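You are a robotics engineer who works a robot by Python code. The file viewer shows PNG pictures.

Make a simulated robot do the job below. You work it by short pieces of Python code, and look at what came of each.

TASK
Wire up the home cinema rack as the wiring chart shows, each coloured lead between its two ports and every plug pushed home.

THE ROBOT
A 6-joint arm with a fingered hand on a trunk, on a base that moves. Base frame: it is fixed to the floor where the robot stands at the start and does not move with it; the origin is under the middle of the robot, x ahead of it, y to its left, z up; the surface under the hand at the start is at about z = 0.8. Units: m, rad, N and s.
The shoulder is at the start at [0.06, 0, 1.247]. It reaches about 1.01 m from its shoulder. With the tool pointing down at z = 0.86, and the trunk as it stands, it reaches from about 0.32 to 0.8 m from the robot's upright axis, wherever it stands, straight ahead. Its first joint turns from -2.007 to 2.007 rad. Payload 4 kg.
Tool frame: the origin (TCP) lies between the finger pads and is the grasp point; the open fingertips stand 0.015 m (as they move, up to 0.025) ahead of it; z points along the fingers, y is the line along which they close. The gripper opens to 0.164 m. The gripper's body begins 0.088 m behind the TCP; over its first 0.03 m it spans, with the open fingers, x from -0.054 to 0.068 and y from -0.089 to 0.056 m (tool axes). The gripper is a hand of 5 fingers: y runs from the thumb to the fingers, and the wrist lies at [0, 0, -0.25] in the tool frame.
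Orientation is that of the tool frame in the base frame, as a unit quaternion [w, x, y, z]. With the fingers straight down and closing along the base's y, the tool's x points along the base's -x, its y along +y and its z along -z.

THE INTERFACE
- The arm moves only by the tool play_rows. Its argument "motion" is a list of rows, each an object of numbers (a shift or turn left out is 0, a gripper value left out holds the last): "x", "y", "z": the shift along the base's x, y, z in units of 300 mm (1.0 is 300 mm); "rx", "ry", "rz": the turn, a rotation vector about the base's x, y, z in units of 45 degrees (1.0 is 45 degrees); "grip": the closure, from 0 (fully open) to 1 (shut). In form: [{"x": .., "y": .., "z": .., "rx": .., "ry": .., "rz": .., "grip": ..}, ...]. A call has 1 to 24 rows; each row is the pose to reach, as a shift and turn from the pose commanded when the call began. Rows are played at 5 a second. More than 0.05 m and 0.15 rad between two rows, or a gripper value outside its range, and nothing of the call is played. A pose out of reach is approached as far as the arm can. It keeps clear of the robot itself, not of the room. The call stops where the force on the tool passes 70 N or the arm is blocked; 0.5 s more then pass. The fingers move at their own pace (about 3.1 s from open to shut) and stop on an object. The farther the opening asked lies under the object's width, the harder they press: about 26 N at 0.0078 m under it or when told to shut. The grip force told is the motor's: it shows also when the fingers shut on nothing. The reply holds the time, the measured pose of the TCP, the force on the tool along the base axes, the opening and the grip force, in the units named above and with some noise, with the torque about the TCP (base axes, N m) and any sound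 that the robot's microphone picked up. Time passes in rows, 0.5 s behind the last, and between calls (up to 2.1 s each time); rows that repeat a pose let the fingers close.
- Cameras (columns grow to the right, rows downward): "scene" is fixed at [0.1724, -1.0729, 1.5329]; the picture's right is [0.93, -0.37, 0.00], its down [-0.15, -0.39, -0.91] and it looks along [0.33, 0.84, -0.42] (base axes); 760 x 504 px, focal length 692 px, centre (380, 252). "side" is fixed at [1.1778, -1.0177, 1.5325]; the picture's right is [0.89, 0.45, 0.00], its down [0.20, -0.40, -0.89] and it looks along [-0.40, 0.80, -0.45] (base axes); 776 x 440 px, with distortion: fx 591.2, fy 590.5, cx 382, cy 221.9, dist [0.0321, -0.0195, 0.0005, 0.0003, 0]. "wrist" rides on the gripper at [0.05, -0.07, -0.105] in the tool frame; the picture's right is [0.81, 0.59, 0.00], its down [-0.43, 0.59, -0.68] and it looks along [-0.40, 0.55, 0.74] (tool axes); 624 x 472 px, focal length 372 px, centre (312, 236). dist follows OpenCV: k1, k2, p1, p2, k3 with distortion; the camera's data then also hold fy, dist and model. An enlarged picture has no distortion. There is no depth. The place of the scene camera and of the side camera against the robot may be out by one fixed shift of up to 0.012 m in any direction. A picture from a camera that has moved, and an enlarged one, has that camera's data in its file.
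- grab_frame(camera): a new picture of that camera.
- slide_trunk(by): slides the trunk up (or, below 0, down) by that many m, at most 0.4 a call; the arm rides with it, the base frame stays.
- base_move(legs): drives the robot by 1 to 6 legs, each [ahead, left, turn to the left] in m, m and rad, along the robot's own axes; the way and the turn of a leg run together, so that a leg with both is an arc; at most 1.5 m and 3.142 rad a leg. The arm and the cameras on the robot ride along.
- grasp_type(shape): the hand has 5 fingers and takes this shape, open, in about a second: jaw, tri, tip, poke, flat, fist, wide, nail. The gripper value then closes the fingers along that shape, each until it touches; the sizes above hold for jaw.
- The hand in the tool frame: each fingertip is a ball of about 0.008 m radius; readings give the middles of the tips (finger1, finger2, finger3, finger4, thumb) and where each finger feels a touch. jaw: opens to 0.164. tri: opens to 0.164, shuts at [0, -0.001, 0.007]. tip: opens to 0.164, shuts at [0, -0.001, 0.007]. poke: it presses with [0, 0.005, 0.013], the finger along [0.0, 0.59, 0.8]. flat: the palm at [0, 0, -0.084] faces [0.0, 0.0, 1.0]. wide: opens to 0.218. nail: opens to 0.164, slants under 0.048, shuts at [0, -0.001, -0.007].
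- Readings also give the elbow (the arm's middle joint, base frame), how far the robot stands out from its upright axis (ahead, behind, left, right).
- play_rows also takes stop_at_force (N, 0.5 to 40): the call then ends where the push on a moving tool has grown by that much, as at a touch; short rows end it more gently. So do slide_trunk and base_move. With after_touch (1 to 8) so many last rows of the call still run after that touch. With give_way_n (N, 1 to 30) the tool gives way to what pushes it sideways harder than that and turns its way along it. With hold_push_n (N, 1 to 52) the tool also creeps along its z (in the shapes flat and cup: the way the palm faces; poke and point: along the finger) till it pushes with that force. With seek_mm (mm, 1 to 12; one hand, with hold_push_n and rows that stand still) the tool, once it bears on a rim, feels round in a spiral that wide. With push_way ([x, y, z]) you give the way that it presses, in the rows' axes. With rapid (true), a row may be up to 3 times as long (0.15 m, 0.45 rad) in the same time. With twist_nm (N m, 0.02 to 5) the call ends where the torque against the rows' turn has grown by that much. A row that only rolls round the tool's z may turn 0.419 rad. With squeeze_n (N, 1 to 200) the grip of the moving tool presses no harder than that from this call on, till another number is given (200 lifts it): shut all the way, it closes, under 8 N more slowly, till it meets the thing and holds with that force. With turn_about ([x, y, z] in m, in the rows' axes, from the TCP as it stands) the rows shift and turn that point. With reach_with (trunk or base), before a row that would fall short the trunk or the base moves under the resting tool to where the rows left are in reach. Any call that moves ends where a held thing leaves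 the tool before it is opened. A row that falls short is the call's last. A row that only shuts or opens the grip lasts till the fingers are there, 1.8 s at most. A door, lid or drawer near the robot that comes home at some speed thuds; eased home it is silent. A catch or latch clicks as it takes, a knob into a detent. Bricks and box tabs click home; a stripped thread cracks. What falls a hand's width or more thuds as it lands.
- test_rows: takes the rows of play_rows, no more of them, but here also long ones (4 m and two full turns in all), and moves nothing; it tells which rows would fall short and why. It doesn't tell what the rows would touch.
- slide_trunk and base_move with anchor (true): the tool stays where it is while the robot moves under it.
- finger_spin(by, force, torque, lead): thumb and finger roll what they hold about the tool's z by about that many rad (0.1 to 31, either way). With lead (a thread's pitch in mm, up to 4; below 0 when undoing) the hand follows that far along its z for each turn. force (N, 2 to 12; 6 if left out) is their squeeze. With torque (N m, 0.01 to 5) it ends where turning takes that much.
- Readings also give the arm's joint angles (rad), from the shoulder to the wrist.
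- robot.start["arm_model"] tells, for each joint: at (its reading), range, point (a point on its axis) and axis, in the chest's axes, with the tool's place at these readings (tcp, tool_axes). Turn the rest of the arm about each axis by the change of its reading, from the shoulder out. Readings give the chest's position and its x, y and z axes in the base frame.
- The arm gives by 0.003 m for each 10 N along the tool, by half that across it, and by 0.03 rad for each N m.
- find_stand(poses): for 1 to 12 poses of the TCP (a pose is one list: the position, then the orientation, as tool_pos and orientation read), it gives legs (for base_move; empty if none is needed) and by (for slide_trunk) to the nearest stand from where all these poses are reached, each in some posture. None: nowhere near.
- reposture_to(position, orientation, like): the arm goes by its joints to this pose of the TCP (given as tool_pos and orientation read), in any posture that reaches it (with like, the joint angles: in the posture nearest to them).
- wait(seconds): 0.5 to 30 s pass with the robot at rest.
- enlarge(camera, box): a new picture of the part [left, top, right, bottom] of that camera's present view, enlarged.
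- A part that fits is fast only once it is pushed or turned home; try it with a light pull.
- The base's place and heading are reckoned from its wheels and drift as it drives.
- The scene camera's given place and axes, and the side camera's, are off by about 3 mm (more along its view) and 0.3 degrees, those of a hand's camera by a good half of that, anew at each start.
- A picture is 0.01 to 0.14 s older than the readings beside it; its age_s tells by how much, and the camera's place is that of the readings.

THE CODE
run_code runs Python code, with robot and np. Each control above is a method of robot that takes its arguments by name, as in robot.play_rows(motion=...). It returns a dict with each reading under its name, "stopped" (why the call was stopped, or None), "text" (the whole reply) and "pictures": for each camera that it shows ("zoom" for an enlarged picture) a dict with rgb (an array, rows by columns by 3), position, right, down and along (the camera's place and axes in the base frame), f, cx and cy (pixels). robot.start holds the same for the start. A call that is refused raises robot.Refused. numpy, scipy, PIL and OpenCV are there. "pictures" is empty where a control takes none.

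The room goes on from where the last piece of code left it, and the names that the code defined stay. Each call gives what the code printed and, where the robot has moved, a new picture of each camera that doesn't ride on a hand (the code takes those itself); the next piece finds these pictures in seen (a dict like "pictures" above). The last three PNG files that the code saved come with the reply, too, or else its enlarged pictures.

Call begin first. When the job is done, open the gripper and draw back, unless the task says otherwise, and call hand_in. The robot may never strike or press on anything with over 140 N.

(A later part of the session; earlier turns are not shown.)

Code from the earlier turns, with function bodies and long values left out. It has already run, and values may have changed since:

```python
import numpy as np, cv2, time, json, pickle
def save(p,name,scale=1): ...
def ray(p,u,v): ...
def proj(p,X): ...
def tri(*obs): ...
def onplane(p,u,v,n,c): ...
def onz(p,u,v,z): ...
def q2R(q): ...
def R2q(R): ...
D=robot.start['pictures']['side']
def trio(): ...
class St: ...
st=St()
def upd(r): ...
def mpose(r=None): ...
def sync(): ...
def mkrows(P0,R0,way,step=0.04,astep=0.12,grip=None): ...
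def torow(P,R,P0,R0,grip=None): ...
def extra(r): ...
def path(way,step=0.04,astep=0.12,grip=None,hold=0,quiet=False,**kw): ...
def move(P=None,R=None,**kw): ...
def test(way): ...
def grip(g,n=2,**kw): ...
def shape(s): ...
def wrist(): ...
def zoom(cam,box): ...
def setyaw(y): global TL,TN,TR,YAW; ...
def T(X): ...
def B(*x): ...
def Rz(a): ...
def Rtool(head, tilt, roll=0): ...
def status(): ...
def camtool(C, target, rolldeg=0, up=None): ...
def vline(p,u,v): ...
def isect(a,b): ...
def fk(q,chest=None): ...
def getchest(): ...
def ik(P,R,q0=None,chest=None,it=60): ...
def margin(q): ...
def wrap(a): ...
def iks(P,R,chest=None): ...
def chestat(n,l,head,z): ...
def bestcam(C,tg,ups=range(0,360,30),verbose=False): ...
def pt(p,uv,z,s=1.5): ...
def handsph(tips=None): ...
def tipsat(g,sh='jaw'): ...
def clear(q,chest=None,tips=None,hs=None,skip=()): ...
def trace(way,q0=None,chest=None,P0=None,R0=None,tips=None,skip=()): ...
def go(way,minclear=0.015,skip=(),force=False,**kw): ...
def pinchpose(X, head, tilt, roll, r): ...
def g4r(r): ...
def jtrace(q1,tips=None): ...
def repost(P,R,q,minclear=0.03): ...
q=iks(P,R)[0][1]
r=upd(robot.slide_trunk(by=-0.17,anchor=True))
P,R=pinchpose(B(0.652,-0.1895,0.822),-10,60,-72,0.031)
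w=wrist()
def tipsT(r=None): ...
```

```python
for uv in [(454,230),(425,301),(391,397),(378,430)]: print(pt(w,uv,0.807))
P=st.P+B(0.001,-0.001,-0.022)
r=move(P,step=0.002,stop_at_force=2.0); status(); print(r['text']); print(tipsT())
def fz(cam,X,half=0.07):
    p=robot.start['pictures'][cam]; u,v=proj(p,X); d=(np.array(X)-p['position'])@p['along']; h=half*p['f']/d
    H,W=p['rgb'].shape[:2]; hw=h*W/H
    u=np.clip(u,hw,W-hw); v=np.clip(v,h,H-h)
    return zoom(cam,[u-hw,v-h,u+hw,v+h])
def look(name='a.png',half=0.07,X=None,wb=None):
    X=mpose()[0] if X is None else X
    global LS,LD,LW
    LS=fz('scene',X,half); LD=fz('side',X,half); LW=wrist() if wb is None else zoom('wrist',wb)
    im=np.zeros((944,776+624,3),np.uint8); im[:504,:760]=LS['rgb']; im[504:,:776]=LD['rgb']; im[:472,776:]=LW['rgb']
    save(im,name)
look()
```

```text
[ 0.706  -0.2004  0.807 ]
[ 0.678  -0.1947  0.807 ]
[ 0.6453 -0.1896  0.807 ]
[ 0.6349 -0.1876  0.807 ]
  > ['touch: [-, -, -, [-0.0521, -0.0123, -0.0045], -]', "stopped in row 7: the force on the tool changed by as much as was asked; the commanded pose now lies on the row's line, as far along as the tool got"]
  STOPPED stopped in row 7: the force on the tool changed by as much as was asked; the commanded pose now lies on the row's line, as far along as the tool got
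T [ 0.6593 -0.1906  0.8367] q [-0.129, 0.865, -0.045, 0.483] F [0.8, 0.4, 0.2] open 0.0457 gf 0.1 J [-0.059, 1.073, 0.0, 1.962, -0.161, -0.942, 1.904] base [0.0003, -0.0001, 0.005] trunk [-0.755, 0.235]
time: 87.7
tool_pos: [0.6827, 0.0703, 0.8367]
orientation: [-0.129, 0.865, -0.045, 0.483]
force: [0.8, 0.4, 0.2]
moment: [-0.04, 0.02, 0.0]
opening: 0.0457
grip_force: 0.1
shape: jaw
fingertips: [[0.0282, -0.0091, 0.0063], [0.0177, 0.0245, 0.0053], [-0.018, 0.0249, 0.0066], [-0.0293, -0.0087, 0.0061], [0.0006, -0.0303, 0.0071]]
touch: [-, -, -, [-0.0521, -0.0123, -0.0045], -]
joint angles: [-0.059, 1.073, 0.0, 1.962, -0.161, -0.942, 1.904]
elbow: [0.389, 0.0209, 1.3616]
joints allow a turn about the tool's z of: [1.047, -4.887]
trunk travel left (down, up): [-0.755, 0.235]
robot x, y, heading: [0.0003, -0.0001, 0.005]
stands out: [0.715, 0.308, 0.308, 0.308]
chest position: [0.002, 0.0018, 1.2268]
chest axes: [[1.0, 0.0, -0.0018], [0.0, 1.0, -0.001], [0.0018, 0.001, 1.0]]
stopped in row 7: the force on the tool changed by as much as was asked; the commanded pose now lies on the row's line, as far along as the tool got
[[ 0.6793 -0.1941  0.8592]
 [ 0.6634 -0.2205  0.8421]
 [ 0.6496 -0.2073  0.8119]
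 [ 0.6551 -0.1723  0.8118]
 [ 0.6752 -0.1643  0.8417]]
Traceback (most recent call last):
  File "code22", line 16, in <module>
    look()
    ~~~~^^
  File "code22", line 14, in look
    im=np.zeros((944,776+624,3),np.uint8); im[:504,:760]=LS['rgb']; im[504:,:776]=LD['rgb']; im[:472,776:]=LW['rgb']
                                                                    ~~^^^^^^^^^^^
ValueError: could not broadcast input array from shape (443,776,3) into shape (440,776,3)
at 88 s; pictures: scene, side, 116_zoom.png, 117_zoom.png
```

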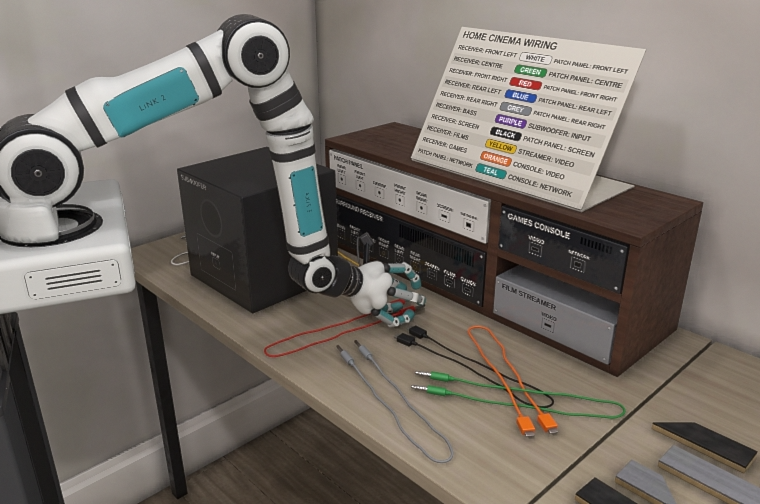

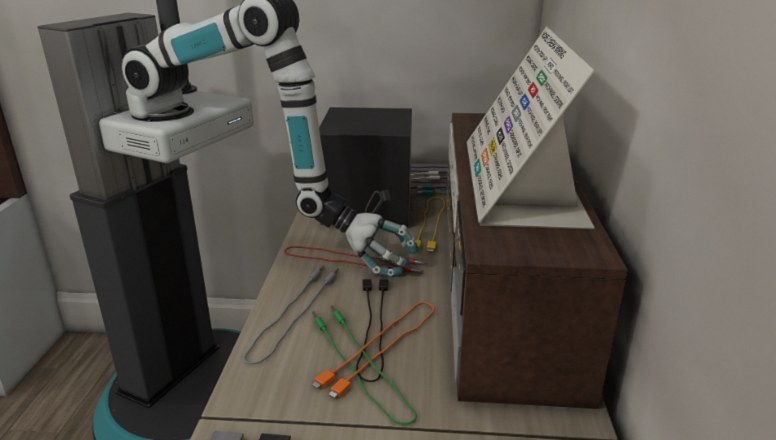

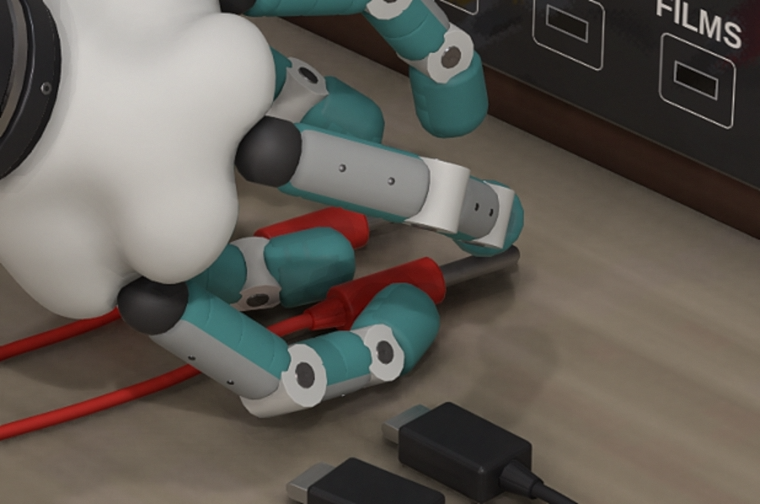

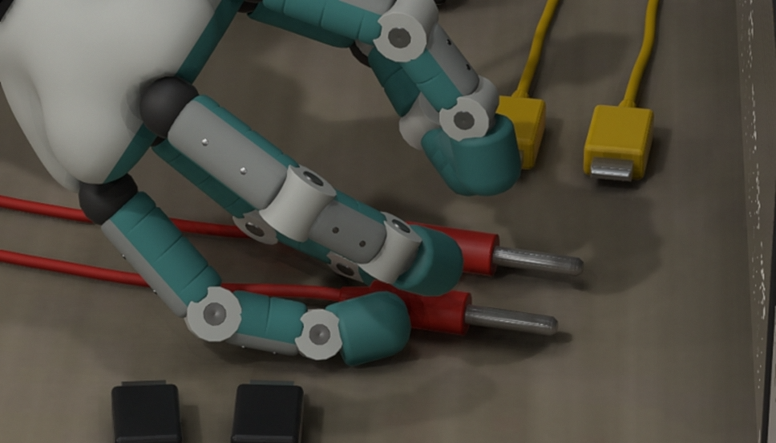

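```python
def fit(a,H,W):
    o=np.zeros((H,W,3),np.uint8); h,w_=min(H,a.shape[0]),min(W,a.shape[1]); o[:h,:w_]=a[:h,:w_]; return o
def look(name='a.png',half=0.07,X=None,wb=None):
    X=mpose()[0] if X is None else X
    global LS,LD,LW
    LS=fz('scene',X,half); LD=fz('side',X,half); LW=wrist() if wb is None else zoom('wrist',wb)
    im=np.zeros((944,776+624,3),np.uint8); im[:504,:760]=fit(LS['rgb'],504,760); im[504:,:776]=fit(LD['rgb'],440,776); im[:472,776:]=fit(LW['rgb'],472,624)
    save(im,name)
for rr in [0.029,0.027,0.025]:
    r=grip(g4r(rr),2); 
    r=move(st.P+[0,0,-0.004],step=0.001,stop_at_force=2.0,quiet=True); print(rr,r['opening'],r['grip_force'],r['force'],r.get('touch'),tipsT()[2:4])
look()
```

```text
0.029 0.0412 0.1 [-0.1, 0.4, 1.7] [None, None, [-0.034, 0.0393, -0.0041], [-0.0506, -0.0112, -0.0034], None] [[ 0.6518 -0.2057  0.8141]
 [ 0.6578 -0.1739  0.8133]]
0.027 0.0376 0.1 [1.0, 0.8, 1.5] [None, None, [-0.0318, 0.0385, -0.0041], [-0.0477, -0.0109, -0.004], None] [[ 0.6512 -0.2062  0.8142]
 [ 0.6568 -0.1736  0.8145]]
0.025 0.0347 0.0 [-0.2, -0.7, 0.7] [None, None, [-0.0307, 0.0357, -0.0045], [-0.0461, -0.0109, -0.0047], None] [[ 0.6532 -0.2043  0.8138]
 [ 0.6591 -0.1752  0.814 ]]
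at 94 s; pictures: scene, side, a.png
```

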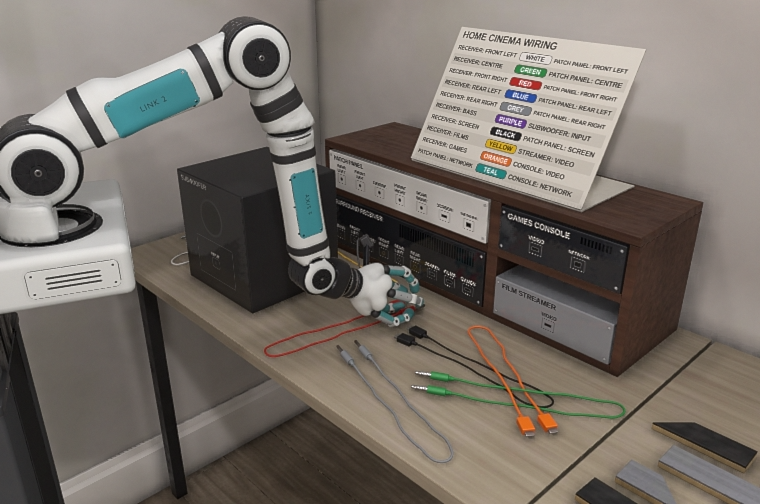

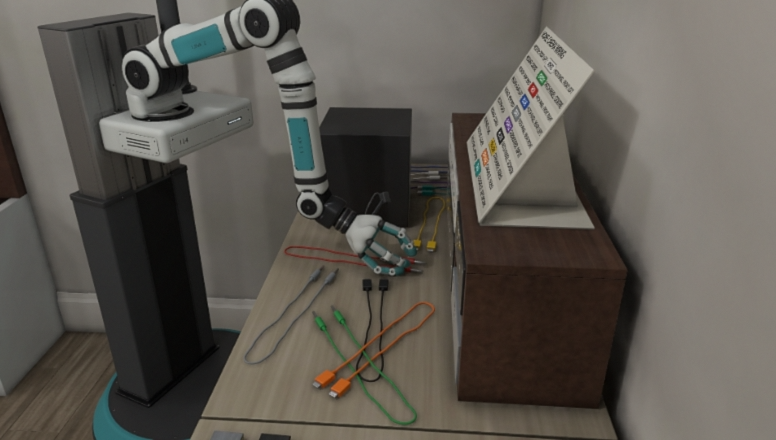

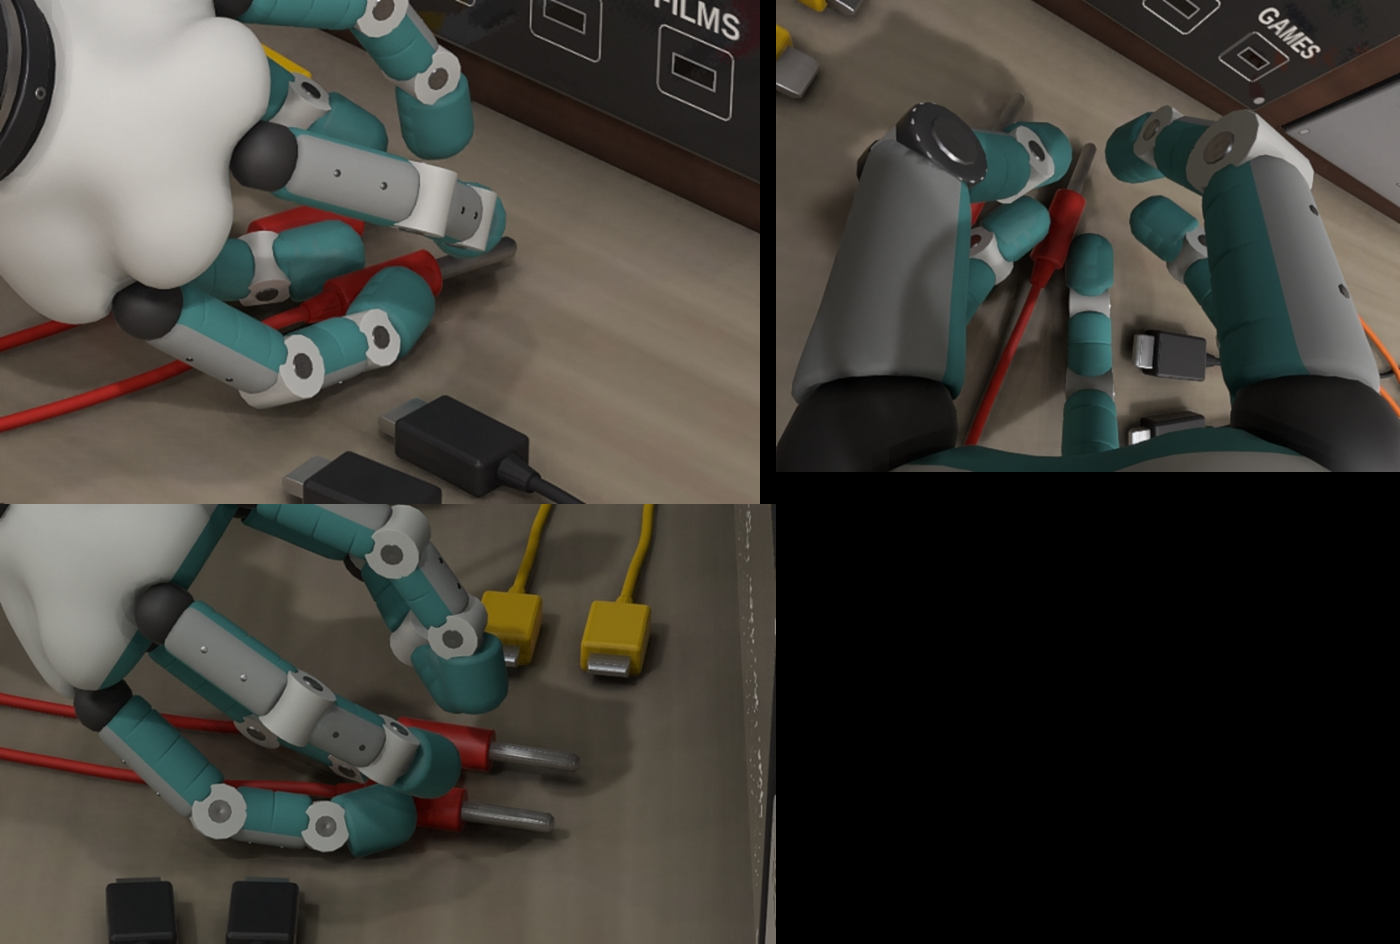

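```python
def touchT(r=None):
    r=r or st.r; P,R=mpose(r); t=r.get('touch') or [None]*5
    return {i+1:T(P+R@np.array(x)).round(4).tolist() for i,x in enumerate(t) if x is not None}
print(touchT())
for rr in [0.023,0.021,0.019]:
    r=grip(g4r(rr),2); print(rr,r['opening'],r['grip_force'],r['force'],touchT(),tipsT()[2:4])
    if rr>0.02:
        r=move(st.P+[0,0,-0.003],step=0.001,stop_at_force=2.0,quiet=True); print('   ',r['opening'],r['grip_force'],r['force'],touchT(),tipsT()[2:4])
look()
```

```text
{3: [0.6323, -0.2107, 0.8011], 4: [0.6405, -0.1623, 0.8009]}
0.023 0.0295 0.0 [0.1, -0.4, -0.1] {} [[ 0.6539 -0.2035  0.8136]
 [ 0.6592 -0.1771  0.8136]]
    0.0295 0.1 [0.2, -0.7, 2.4] {3: [0.6342, -0.2095, 0.7985], 4: [0.6424, -0.1637, 0.7982]} [[ 0.6555 -0.2033  0.8117]
 [ 0.6598 -0.1772  0.8119]]
  > ['touch: [-, -, [-0.0167, 0.0112, 0.0089], -, -]']
0.021 0.0253 0.1 [-1.1, -1.0, 0.8] {3: [0.6572, -0.1954, 0.81]} [[ 0.6555 -0.2018  0.8146]
 [ 0.6597 -0.1789  0.8153]]
    0.0263 0.0 [1.0, -0.5, 2.3] {3: [0.6536, -0.198, 0.8106], 4: [0.6389, -0.1664, 0.8009]} [[ 0.6517 -0.2037  0.8152]
 [ 0.6574 -0.179   0.8146]]
  > ['touch: [-, -, -, [-0.0192, -0.0004, 0.0077], -]']
0.019 0.0222 0.1 [-0.5, 1.1, 2.5] {4: [0.6566, -0.1848, 0.8128]} [[ 0.6537 -0.2016  0.8157]
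 [ 0.6575 -0.1815  0.8191]]
at 101 s; pictures: scene, side, a.png
```

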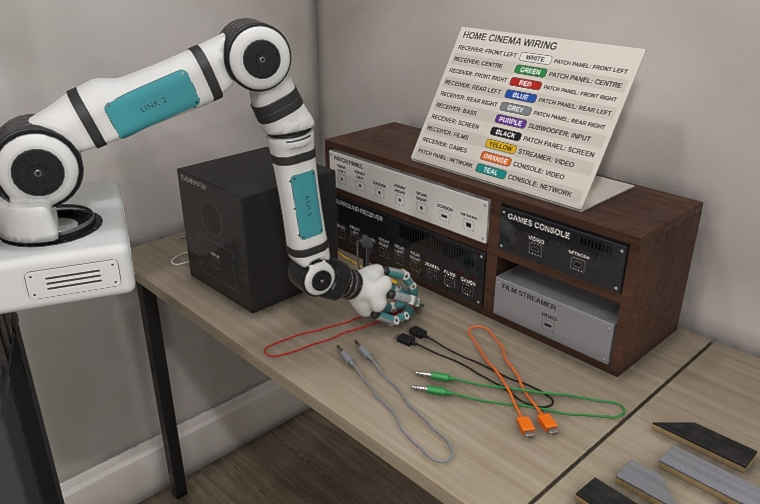

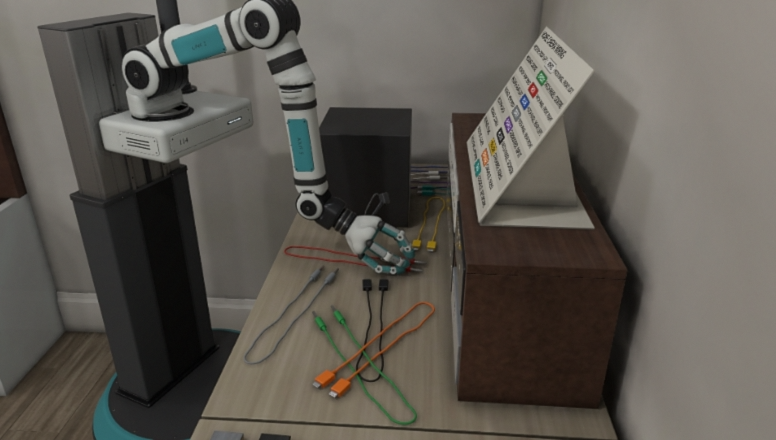

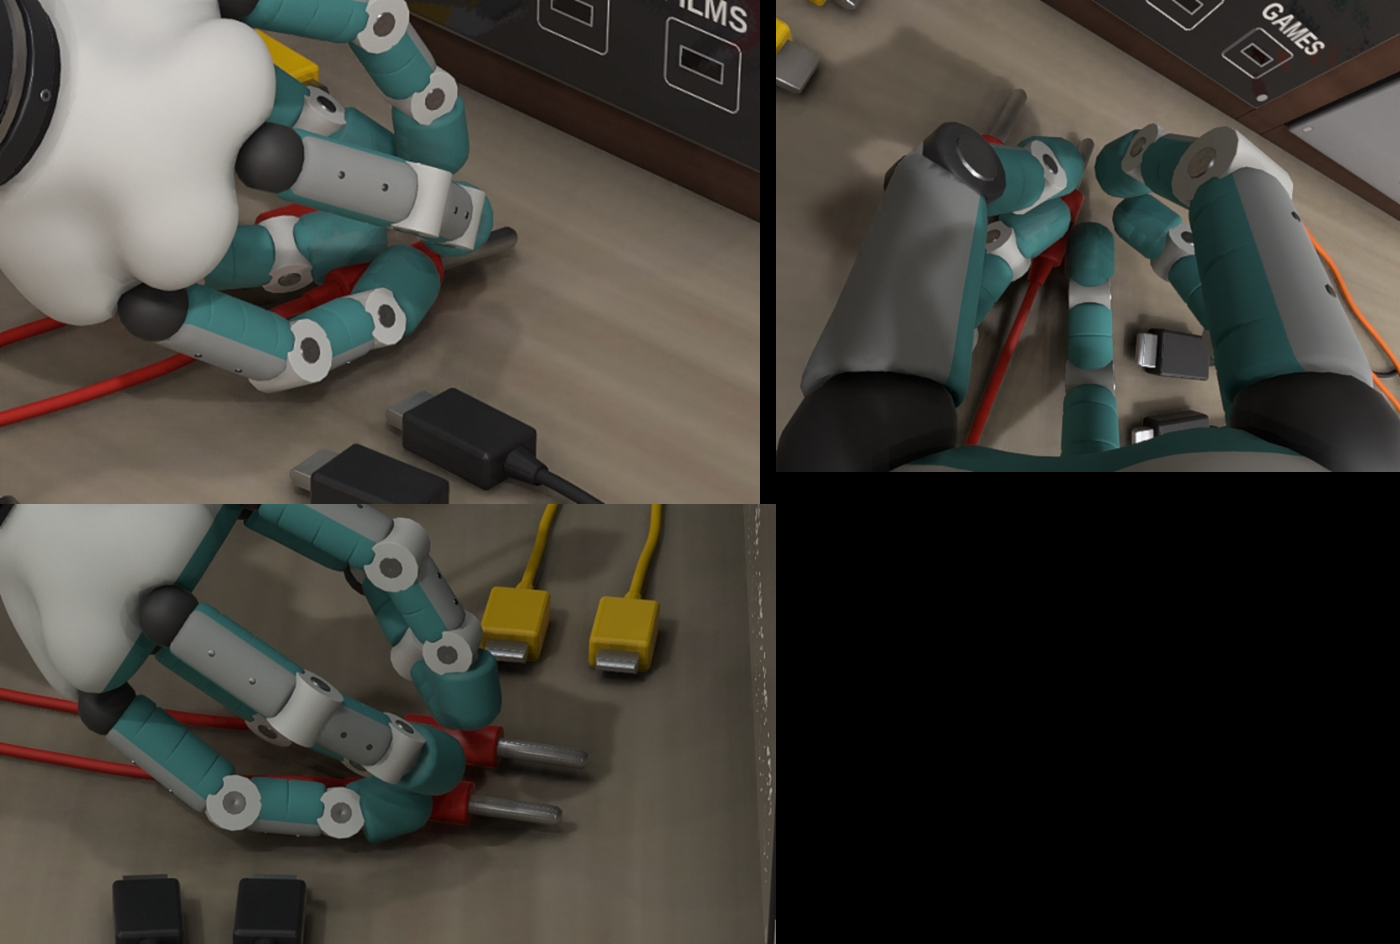

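```python
grip(g4r(0.030),2); move(st.P+[0,0,0.02])
P,R=pinchpose(B(0.652,-0.1905,0.822),-10,42,-72,0.030)
go([(P,R)],hold=2,skip=('table',))
def down(d=0.02,f=2.0,step=0.002):
    return move(st.P+[0,0,-d],step=step,stop_at_force=f,quiet=True)
r=down(); print(r['force'],touchT(),tipsT()[2:4])
for rr in [0.028,0.026,0.024,0.022]:
    r=grip(g4r(rr),2); print(rr,r['opening'],r['grip_force'],r['force'],touchT(),tipsT()[2:4])
    if rr>0.023:
        r=down(0.003,step=0.001); print('   ',r['opening'],r['grip_force'],r['force'],touchT(),tipsT()[2:4])
look()
```

```text
> ['touch: [-, -, [-0.0338, 0.0403, -0.0043], [-0.0515, -0.0118, -0.0051], -]']
[0.2, -0.3, 0.7] {3: [0.6482, -0.2071, 0.7984]} [[ 0.6496 -0.2072  0.8074]
 [ 0.6555 -0.1727  0.8075]]
0.028 0.0388 0.0 [-0.5, 0.1, 0.2] {} [[ 0.6522 -0.2041  0.8109]
 [ 0.6567 -0.1748  0.8095]]
    0.0393 0.0 [-0.6, 0.4, 0.7] {3: [0.6496, -0.2051, 0.7996]} [[ 0.6522 -0.2061  0.8082]
 [ 0.6583 -0.1725  0.8083]]
0.026 0.0348 0.0 [0.1, 0.7, -0.3] {} [[ 0.6537 -0.2047  0.809 ]
 [ 0.6591 -0.1748  0.8107]]
    0.0351 0.1 [0.2, 0.7, 0.5] {3: [0.6513, -0.2051, 0.7985]} [[ 0.6538 -0.2059  0.809 ]
 [ 0.6579 -0.1759  0.8078]]
0.024 0.0312 0.1 [-0.3, 0.1, -0.8] {} [[ 0.6548 -0.2053  0.81  ]
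 [ 0.6602 -0.1775  0.8104]]
    0.0311 0.0 [0.6, -1.0, 1.2] {3: [0.6525, -0.1999, 0.8019], 4: [0.6575, -0.1789, 0.8034]} [[ 0.6531 -0.2028  0.8086]
 [ 0.6576 -0.1748  0.8086]]
  > ['touch: [-, -, [-0.0155, 0.0126, 0.0071], [-0.0185, -0.0005, 0.0086], -]']
0.022 0.0275 0.0 [-0.4, 0.5, 0.4] {3: [0.6569, -0.1968, 0.8084], 4: [0.6611, -0.184, 0.8081]} [[ 0.6572 -0.2038  0.8098]
 [ 0.6619 -0.1762  0.81  ]]
at 114 s; pictures: scene, side, a.png
```

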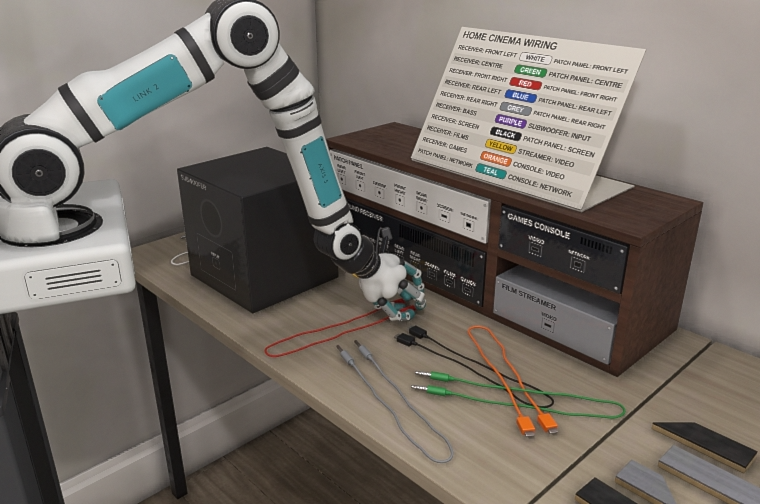

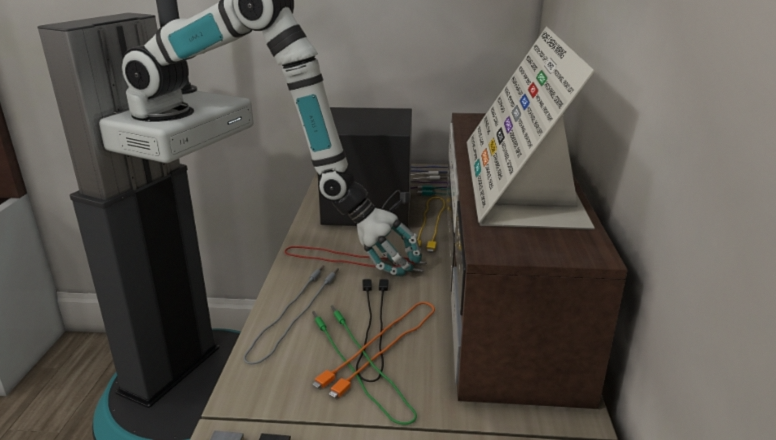

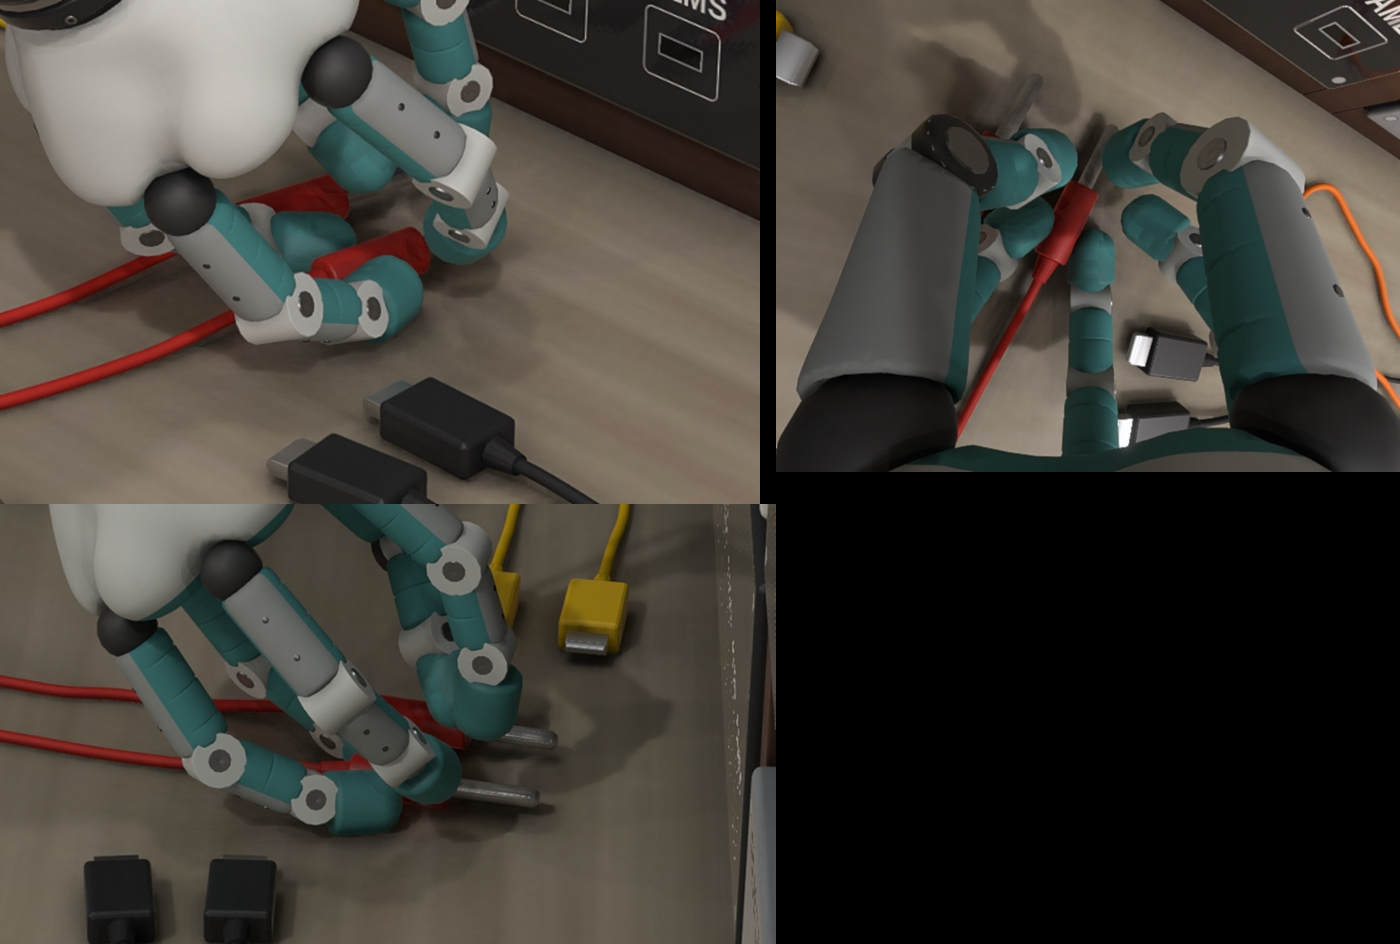

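```python
for rr in [0.019,0.016,0.012,0.008]:
    r=upd(robot.play_rows(motion=[{'grip':g4r(rr)}]*3)); print(rr,r['opening'],r['grip_force'],r['force'],touchT(),'\n',np.array(r['fingertips']))
look()
```

```text
0.019 0.022 0.1 [0.2, -0.5, 1.8] {3: [0.6592, -0.1969, 0.8075], 4: [0.6608, -0.1837, 0.8088]} 
 [[ 0.0178 -0.0056  0.0074]
 [ 0.0111  0.015   0.0059]
 [-0.0123  0.0184  0.008 ]
 [-0.0206 -0.0084  0.0081]
 [ 0.0004 -0.0193  0.0061]]
0.016 0.0164 0.1 [-0.1, 0.1, 0.6] {3: [0.6605, -0.1972, 0.8085], 4: [0.6628, -0.1835, 0.8098]} 
 [[ 0.0138 -0.0054  0.0063]
 [ 0.0088  0.0133  0.0071]
 [-0.0108  0.0157  0.0075]
 [-0.0179 -0.0079  0.0089]
 [ 0.0005 -0.0161  0.0054]]
0.012 0.0114 6.2 [0.2, 0.4, 0.6] {3: [0.6656, -0.199, 0.8169], 4: [0.6678, -0.184, 0.8165]} 
 [[ 0.0099 -0.0023  0.0042]
 [ 0.0032  0.0061  0.0043]
 [-0.0053  0.0144  0.0073]
 [-0.0106 -0.0088  0.0058]
 [ 0.0001 -0.01    0.0033]]
0.008 0.002 25.5 [0.5, -0.1, -0.1] {} 
 [[ 0.0091 -0.0013  0.0105]
 [ 0.0026  0.0071  0.0048]
 [-0.0062  0.0137  0.0074]
 [-0.0123 -0.0076  0.0072]
 [ 0.     -0.0048  0.0046]]
at 126 s; pictures: scene, side, a.png
```

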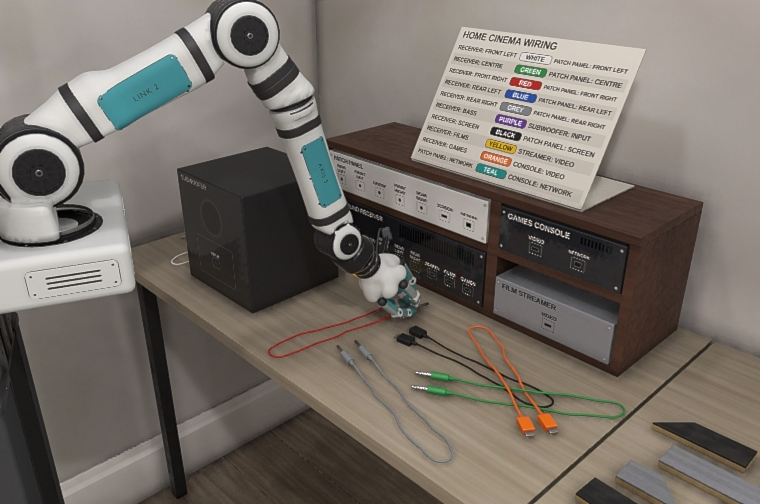

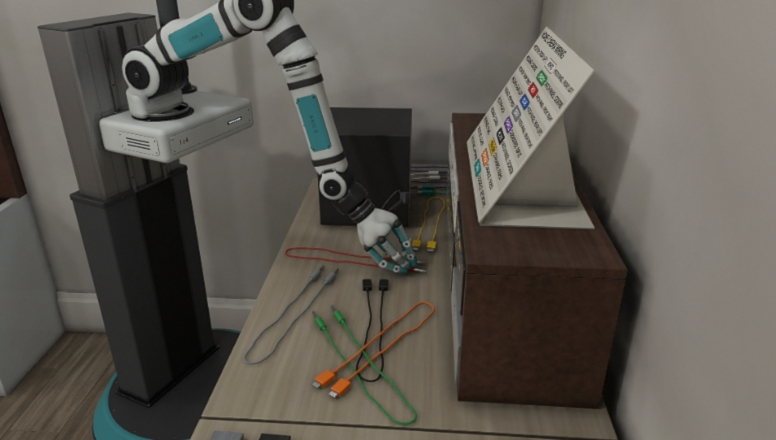

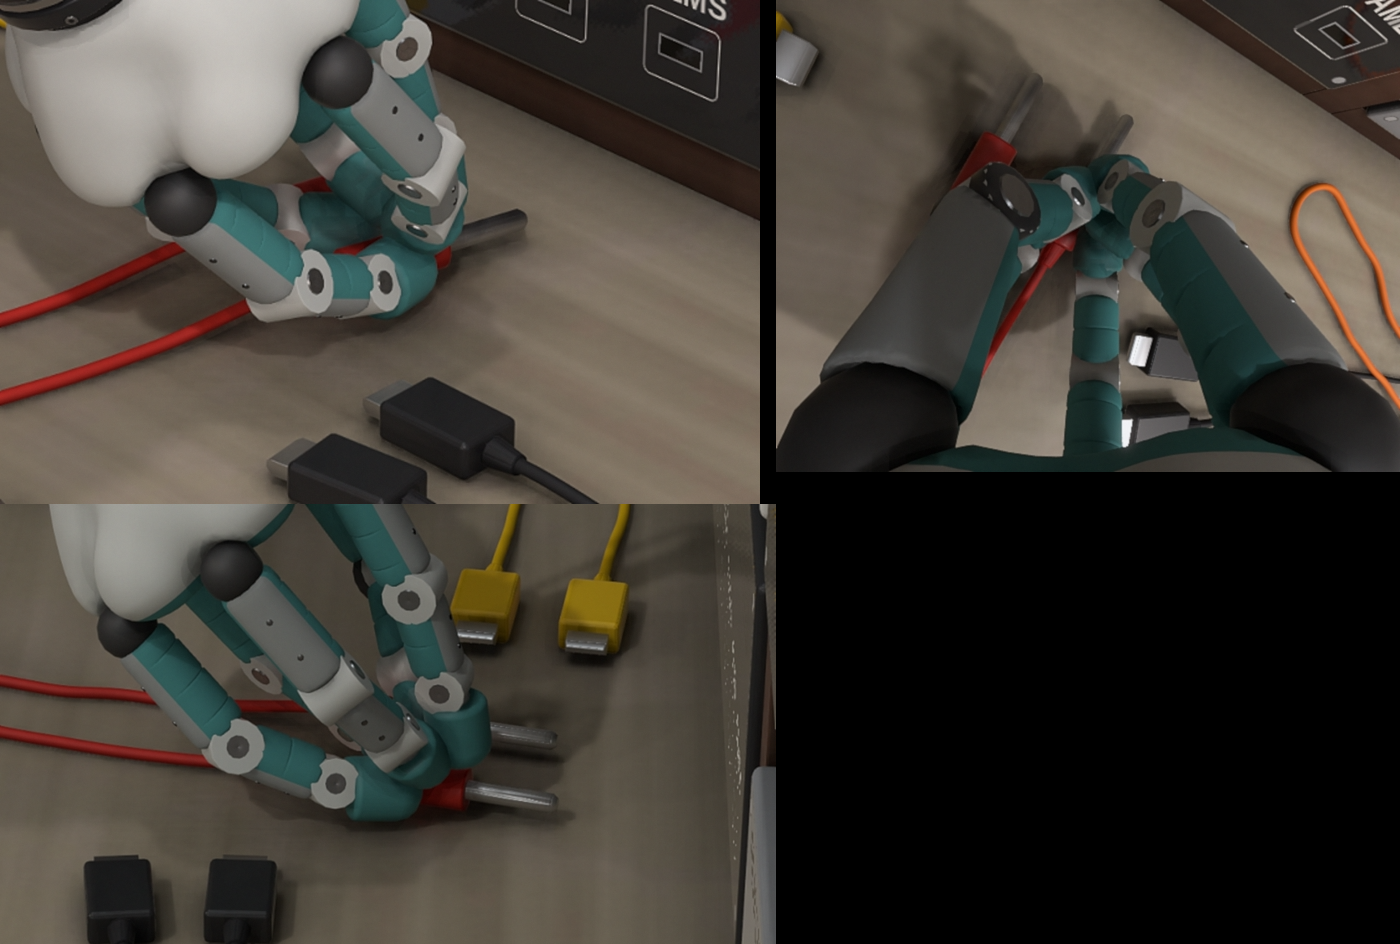

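```python
move(st.P+[0,0,0.02]); grip(g4r(0.030),3)
def sidepose(X,head,tilt,roll,r):
    R0=Rtool(head,tilt,0); return np.array(X)-R0@np.array([0,-0.309*r,0.0065]), Rtool(head,tilt,roll)
P,R=sidepose(B(0.66,-0.192,0.84),-10,30,-72,0.022)
print(trace([(P,R)]))
w=wrist(); save(w,'a.png',1.5)
```

```text
{'q': array([-0.09,  0.9 ,  0.  ,  1.84, -0.46, -0.14,  2.23]), 'margin': 0.68, 'maxstep': 0.13, 'err': 0.0, 'clear': {'table': (0.016, 'tip')}}
at 129 s; pictures: scene, side, a.png
```

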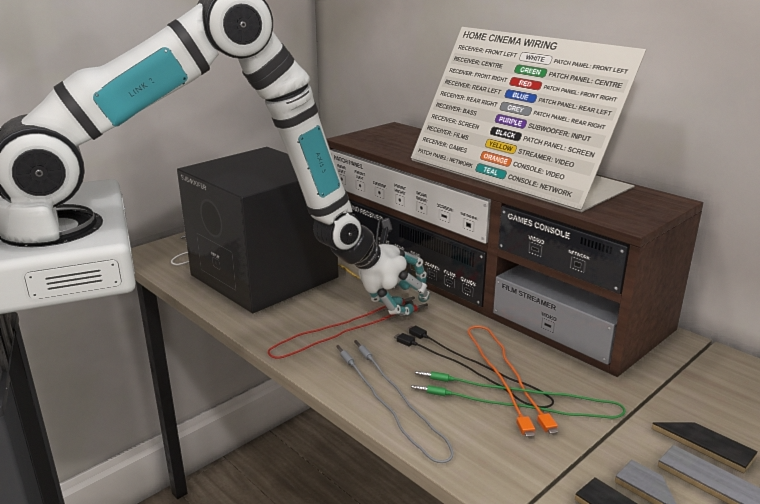

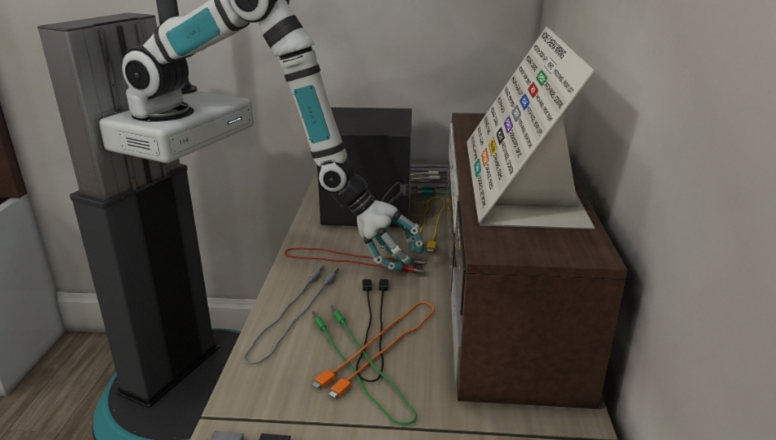

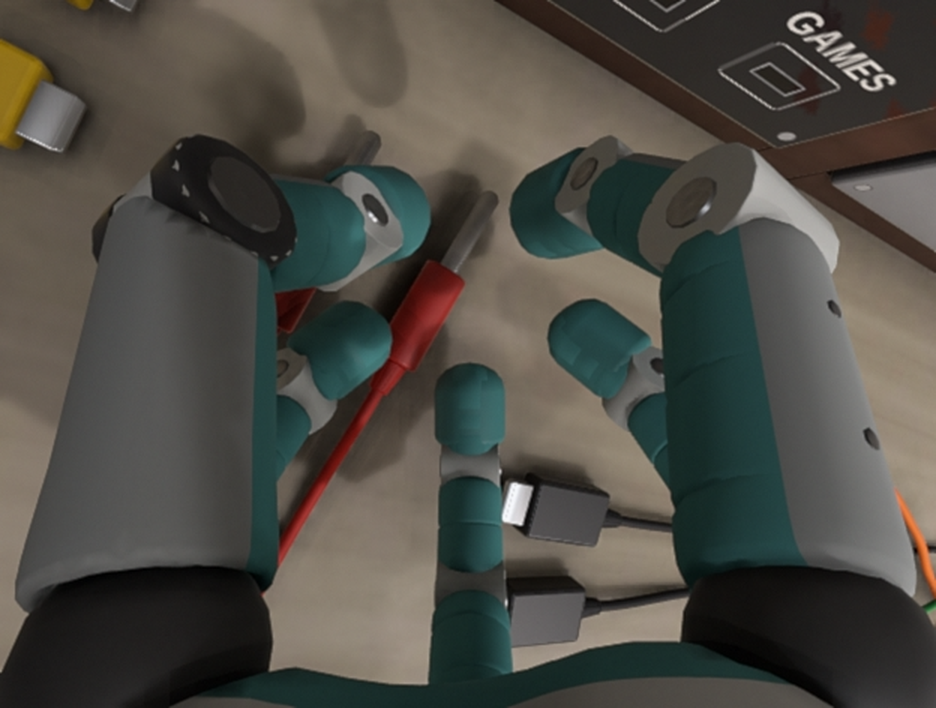

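```python
a=[pt(w,uv,0.807) for uv in [(492,194),(446,269),(398,363),(379,391)]]; print(a)
d=(a[0]-a[3]); hd=np.degrees(np.arctan2(d[1],d[0])); d/=np.linalg.norm(d); print(hd)
X=a[2]+d*0.012; X[2]=0.808
grip(g4r(0.022),3)
P,R=sidepose(B(X+[0,0,0.03]),hd,32,-72,0.022); go([(P,R)],skip=('table',),hold=1)
for h in [0.018,0.014,0.012,0.010,0.008,0.006,0.004,0.002,0.0]:
    P,R=sidepose(B(X+[0,0,h]),hd,32,-72,0.022); r=path([(P,R)],hold=2,quiet=True)
    print(h,r.get('mean force'),r['opening'],tipsT()[:,2],list(touchT()))
    if r['force'][2]>25: break
print(tipsT()); look()
```

```text
[array([ 0.7122, -0.2027,  0.807 ]), array([ 0.6848, -0.1954,  0.807 ]), array([ 0.6527, -0.1895,  0.807 ]), array([ 0.643 , -0.1864,  0.807 ])]
-13.285761594496972
0.018 [0.1, 0.19, 0.14] 0.0278 [0.8364 0.8273 0.8152 0.8152 0.8267] []
0.014 [-0.25, 0.01, -0.27] 0.0278 [0.8312 0.8221 0.81   0.81   0.8215] []
0.012 [-0.62, 0.42, 1.3] 0.0279 [0.8303 0.8212 0.8091 0.809  0.8206] [3, 4]
0.01 [-1.55, -0.14, 4.9] 0.0276 [0.8299 0.8209 0.8091 0.8085 0.8202] [3, 4]
0.008 [-0.44, -0.01, 7.96] 0.0274 [0.8301 0.821  0.8092 0.8085 0.8203] [3, 4]
0.006 [-1.88, -0.36, 13.91] 0.0276 [0.8302 0.8211 0.8093 0.8086 0.8204] [3, 4]
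0.004 [-1.96, 0.17, 17.66] 0.0276 [0.83   0.8209 0.8091 0.8084 0.8203] [3, 4]
0.002 [-3.14, -0.79, 21.79] 0.0276 [0.8302 0.8211 0.8093 0.8086 0.8205] [3, 4]
  OFF [0.0014 0.0001 0.0128] 0.0026100210085468686
0.0 [-3.34, -1.02, 25.78] 0.0277 [0.8298 0.8207 0.8089 0.8082 0.82  ] [3, 4]
[[ 0.6781 -0.1961  0.8298]
 [ 0.6615 -0.2123  0.8207]
 [ 0.6435 -0.1998  0.8089]
 [ 0.6492 -0.176   0.8082]
 [ 0.6703 -0.1725  0.82  ]]
at 139 s; pictures: scene, side, a.png
```

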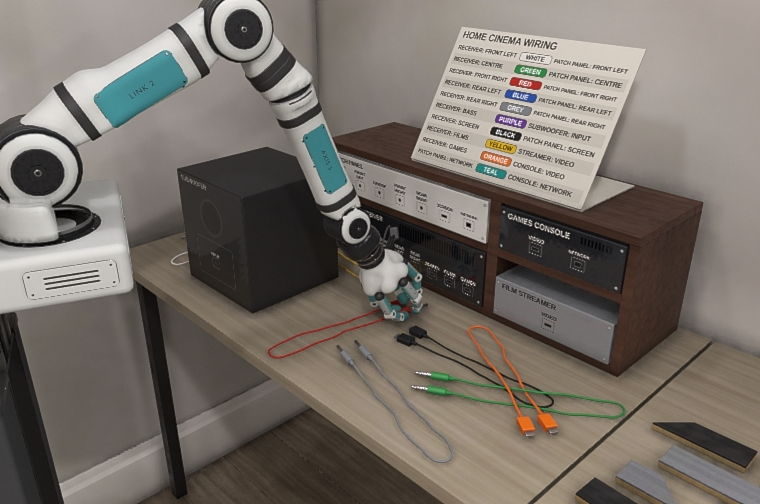

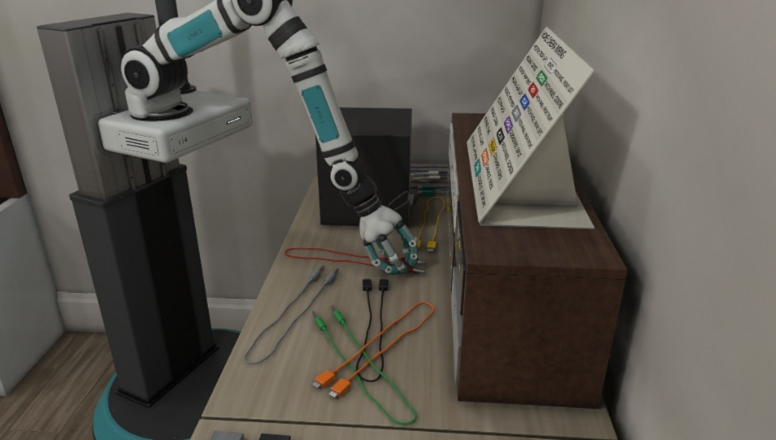

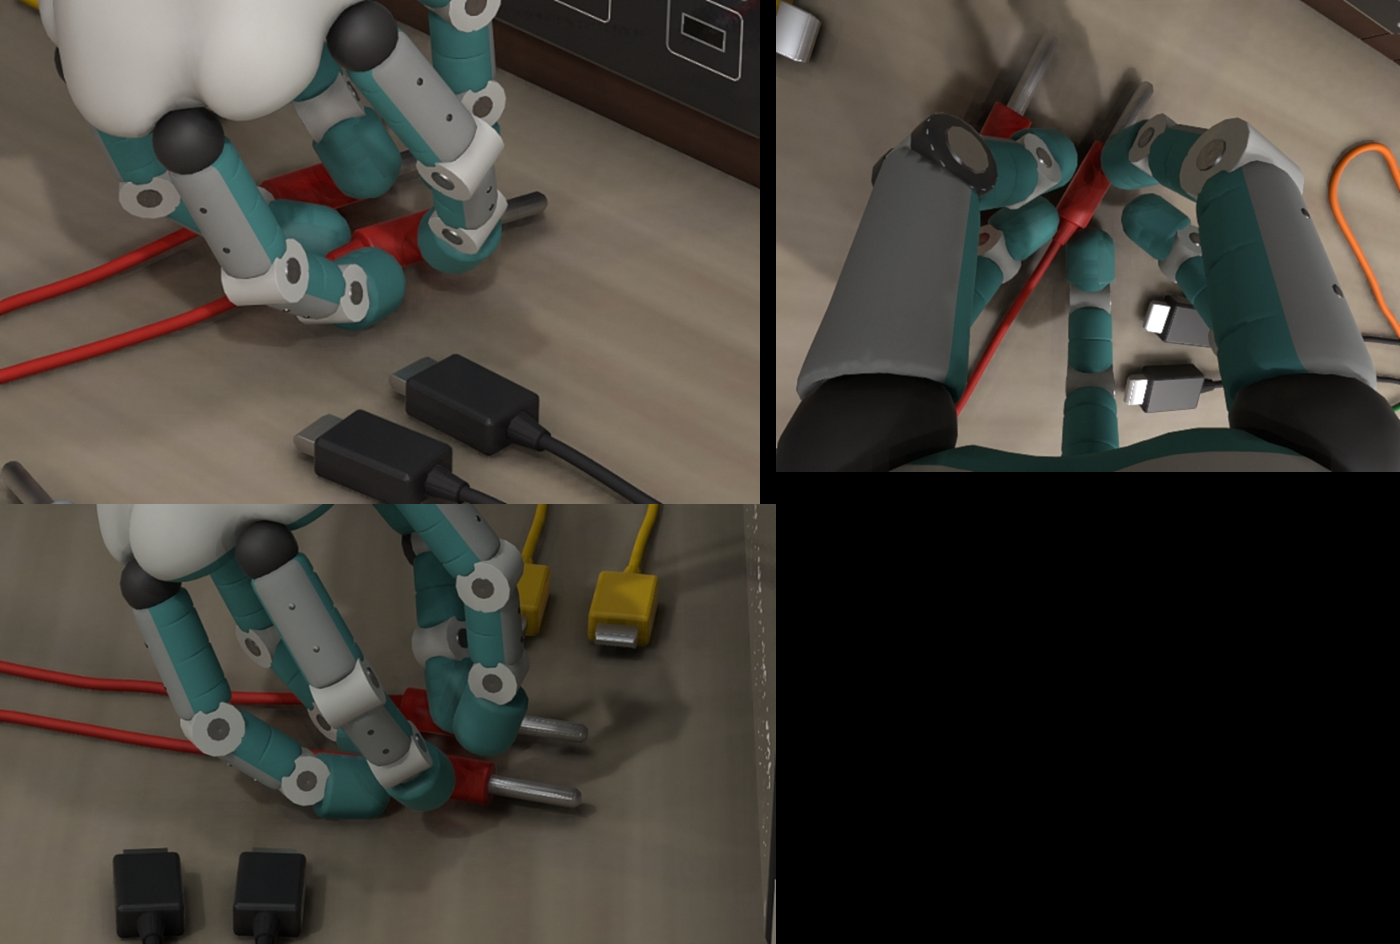

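```python
move(st.P+[0,0,0.05]); sync(); status()
r=go([(B(0.55,-0.19,1.0),Rtool(-10,45,-72))]); shape('wide')
for uv in [(58,330),(0,398),(32,197),(0,202),(22,190)]: print(uv,T(onz(D,*uv,0.0)))
z=zoom('side',[0,100,260,440]); save(z,'a.png')
z=zoom('scene',[100,220,330,400]); save(z,'b.png')
for n0 in [-0.15,-0.2,-0.25,-0.3]:
  for z0 in [0.9,1.0,1.1]:
    ch=chestat(n0,-0.15,0,z0)
    f=lambda p,R:(lambda s:s[0] if s else None)(iks(B(p),R,ch))
    print(n0,z0,'edge',f((0.335,-0.15,0.81),Rtool(0,70,-72)),'low',f((0.75,-0.15,0.85),Rtool(0,70,-72)),'hi',f((0.75,-0.15,0.99),Rtool(0,70,-72)))
```

```text
T [ 0.6567 -0.1905  0.8608] q [-0.065, 0.959, -0.078, 0.266] F [-0.5, -0.7, 0.4] open 0.0278 gf 0.1 J [-0.098, 0.857, 0.0, 1.873, -0.213, -0.147, 2.053] base [0.0003, -0.0001, 0.005] trunk [-0.755, 0.235]
(58, 330) [-0.8025  0.5267  0.    ]
(0, 398) [-0.7841  0.1306  0.    ]
(32, 197) [-1.7212  1.8064  0.    ]
(0, 202) [-1.869   1.7207  0.    ]
(22, 190) [-1.8487  1.9044  0.    ]
-0.15 0.9 edge (-0.29, array([-0.01, -0.1 ,  0.  ,  2.86,  0.02, -0.84,  1.88])) low (1.02, array([-0.  ,  0.7 ,  0.  ,  1.51,  0.01, -0.29,  1.87])) hi (0.85, array([-0.  ,  0.54,  0.  ,  1.4 ,  0.27, -0.02,  1.61]))
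-0.15 1.0 edge (-0.22, array([-0.01,  0.45,  0.  ,  2.78,  0.01, -1.31,  1.88])) low (0.97, array([-0.  ,  0.87,  0.  ,  1.49,  0.01, -0.45,  1.88])) hi (0.96, array([-0.  ,  0.65,  0.  ,  1.49,  0.02, -0.22,  1.87]))
-0.15 1.1 edge (-0.18, array([-0.01,  0.91,  0.  ,  2.61,  0.01, -1.6 ,  1.89])) low (0.84, array([-0.  ,  1.08,  0.  ,  1.41,  0.01, -0.57,  1.88])) hi (1.03, array([-0.  ,  0.8 ,  0.  ,  1.51,  0.01, -0.39,  1.87]))
-0.2 0.9 edge (-0.15, array([-0.01,  0.02,  0.  ,  2.72,  0.01, -0.82,  1.88])) low (1.14, array([-0.  ,  0.84,  0.  ,  1.27,  0.02, -0.19,  1.86])) hi (1.01, array([-0.  ,  0.7 ,  0.  ,  1.15, -0.05,  0.08,  1.94]))
-0.2 1.0 edge (-0.09, array([-0.01,  0.46,  0.  ,  2.66,  0.01, -1.2 ,  1.88])) low (1.08, array([-0.  ,  1.  ,  0.  ,  1.26,  0.01, -0.33,  1.87])) hi (1.1, array([-0.  ,  0.79,  0.  ,  1.25,  0.03, -0.12,  1.85]))
-0.2 1.1 edge (-0.04, array([-0.01,  0.87,  0.  ,  2.5 ,  0.01, -1.45,  1.88])) low (0.98, array([-0.  ,  1.19,  0.  ,  1.16,  0.01, -0.44,  1.88])) hi (1.13, array([-0.  ,  0.93,  0.  ,  1.27,  0.01, -0.28,  1.87]))
-0.25 0.9 edge (-0.01, array([-0.01,  0.13,  0.  ,  2.57,  0.01, -0.78,  1.88])) low (0.93, array([-0.  ,  1.  ,  0.  ,  0.97,  0.07, -0.05,  1.82])) hi (0.77, array([-0.  ,  0.9 ,  0.  ,  0.81, -0.02,  0.22,  1.9 ]))
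-0.25 1.0 edge (0.04, array([-0.01,  0.5 ,  0.  ,  2.52,  0.01, -1.1 ,  1.88])) low (0.92, array([-0.  ,  1.15,  0.  ,  0.95,  0.02, -0.19,  1.87])) hi (0.88, array([-0.  ,  0.96,  0.  ,  0.95, -0.24,  0.02,  2.12]))
-0.25 1.1 edge (0.09, array([-0.01,  0.86,  0.  ,  2.38,  0.01, -1.32,  1.88])) low (0.79, array([-0.  ,  1.36,  0.  ,  0.83,  0.01, -0.27,  1.87])) hi (0.94, array([-0.  ,  1.09,  0.  ,  0.97,  0.02, -0.14,  1.86]))
-0.3 0.9 edge (0.14, array([-0.01,  0.23,  0.  ,  2.43,  0.01, -0.74,  1.88])) low (0.39, array([-0.  ,  1.3 ,  0.  ,  0.42, -0.02,  0.2 ,  1.9 ])) hi None
-0.3 1.0 edge (0.18, array([-0.01,  0.54,  0.  ,  2.38,  0.01, -1.01,  1.88])) low (0.33, array([-0.  ,  1.46,  0.  ,  0.37, -0.03,  0.09,  1.92])) hi (0.3, array([-0.  ,  1.29,  0.  ,  0.33, -0.01,  0.29,  1.9 ]))
-0.3 1.1 edge (0.21, array([-0.01,  0.87,  0.  ,  2.26,  0.01, -1.2 ,  1.88])) low None hi (0.4, array([-0.  ,  1.37,  0.  ,  0.43, -0.03,  0.11,  1.91]))
at 143 s; pictures: scene, side, a.png, b.png
```

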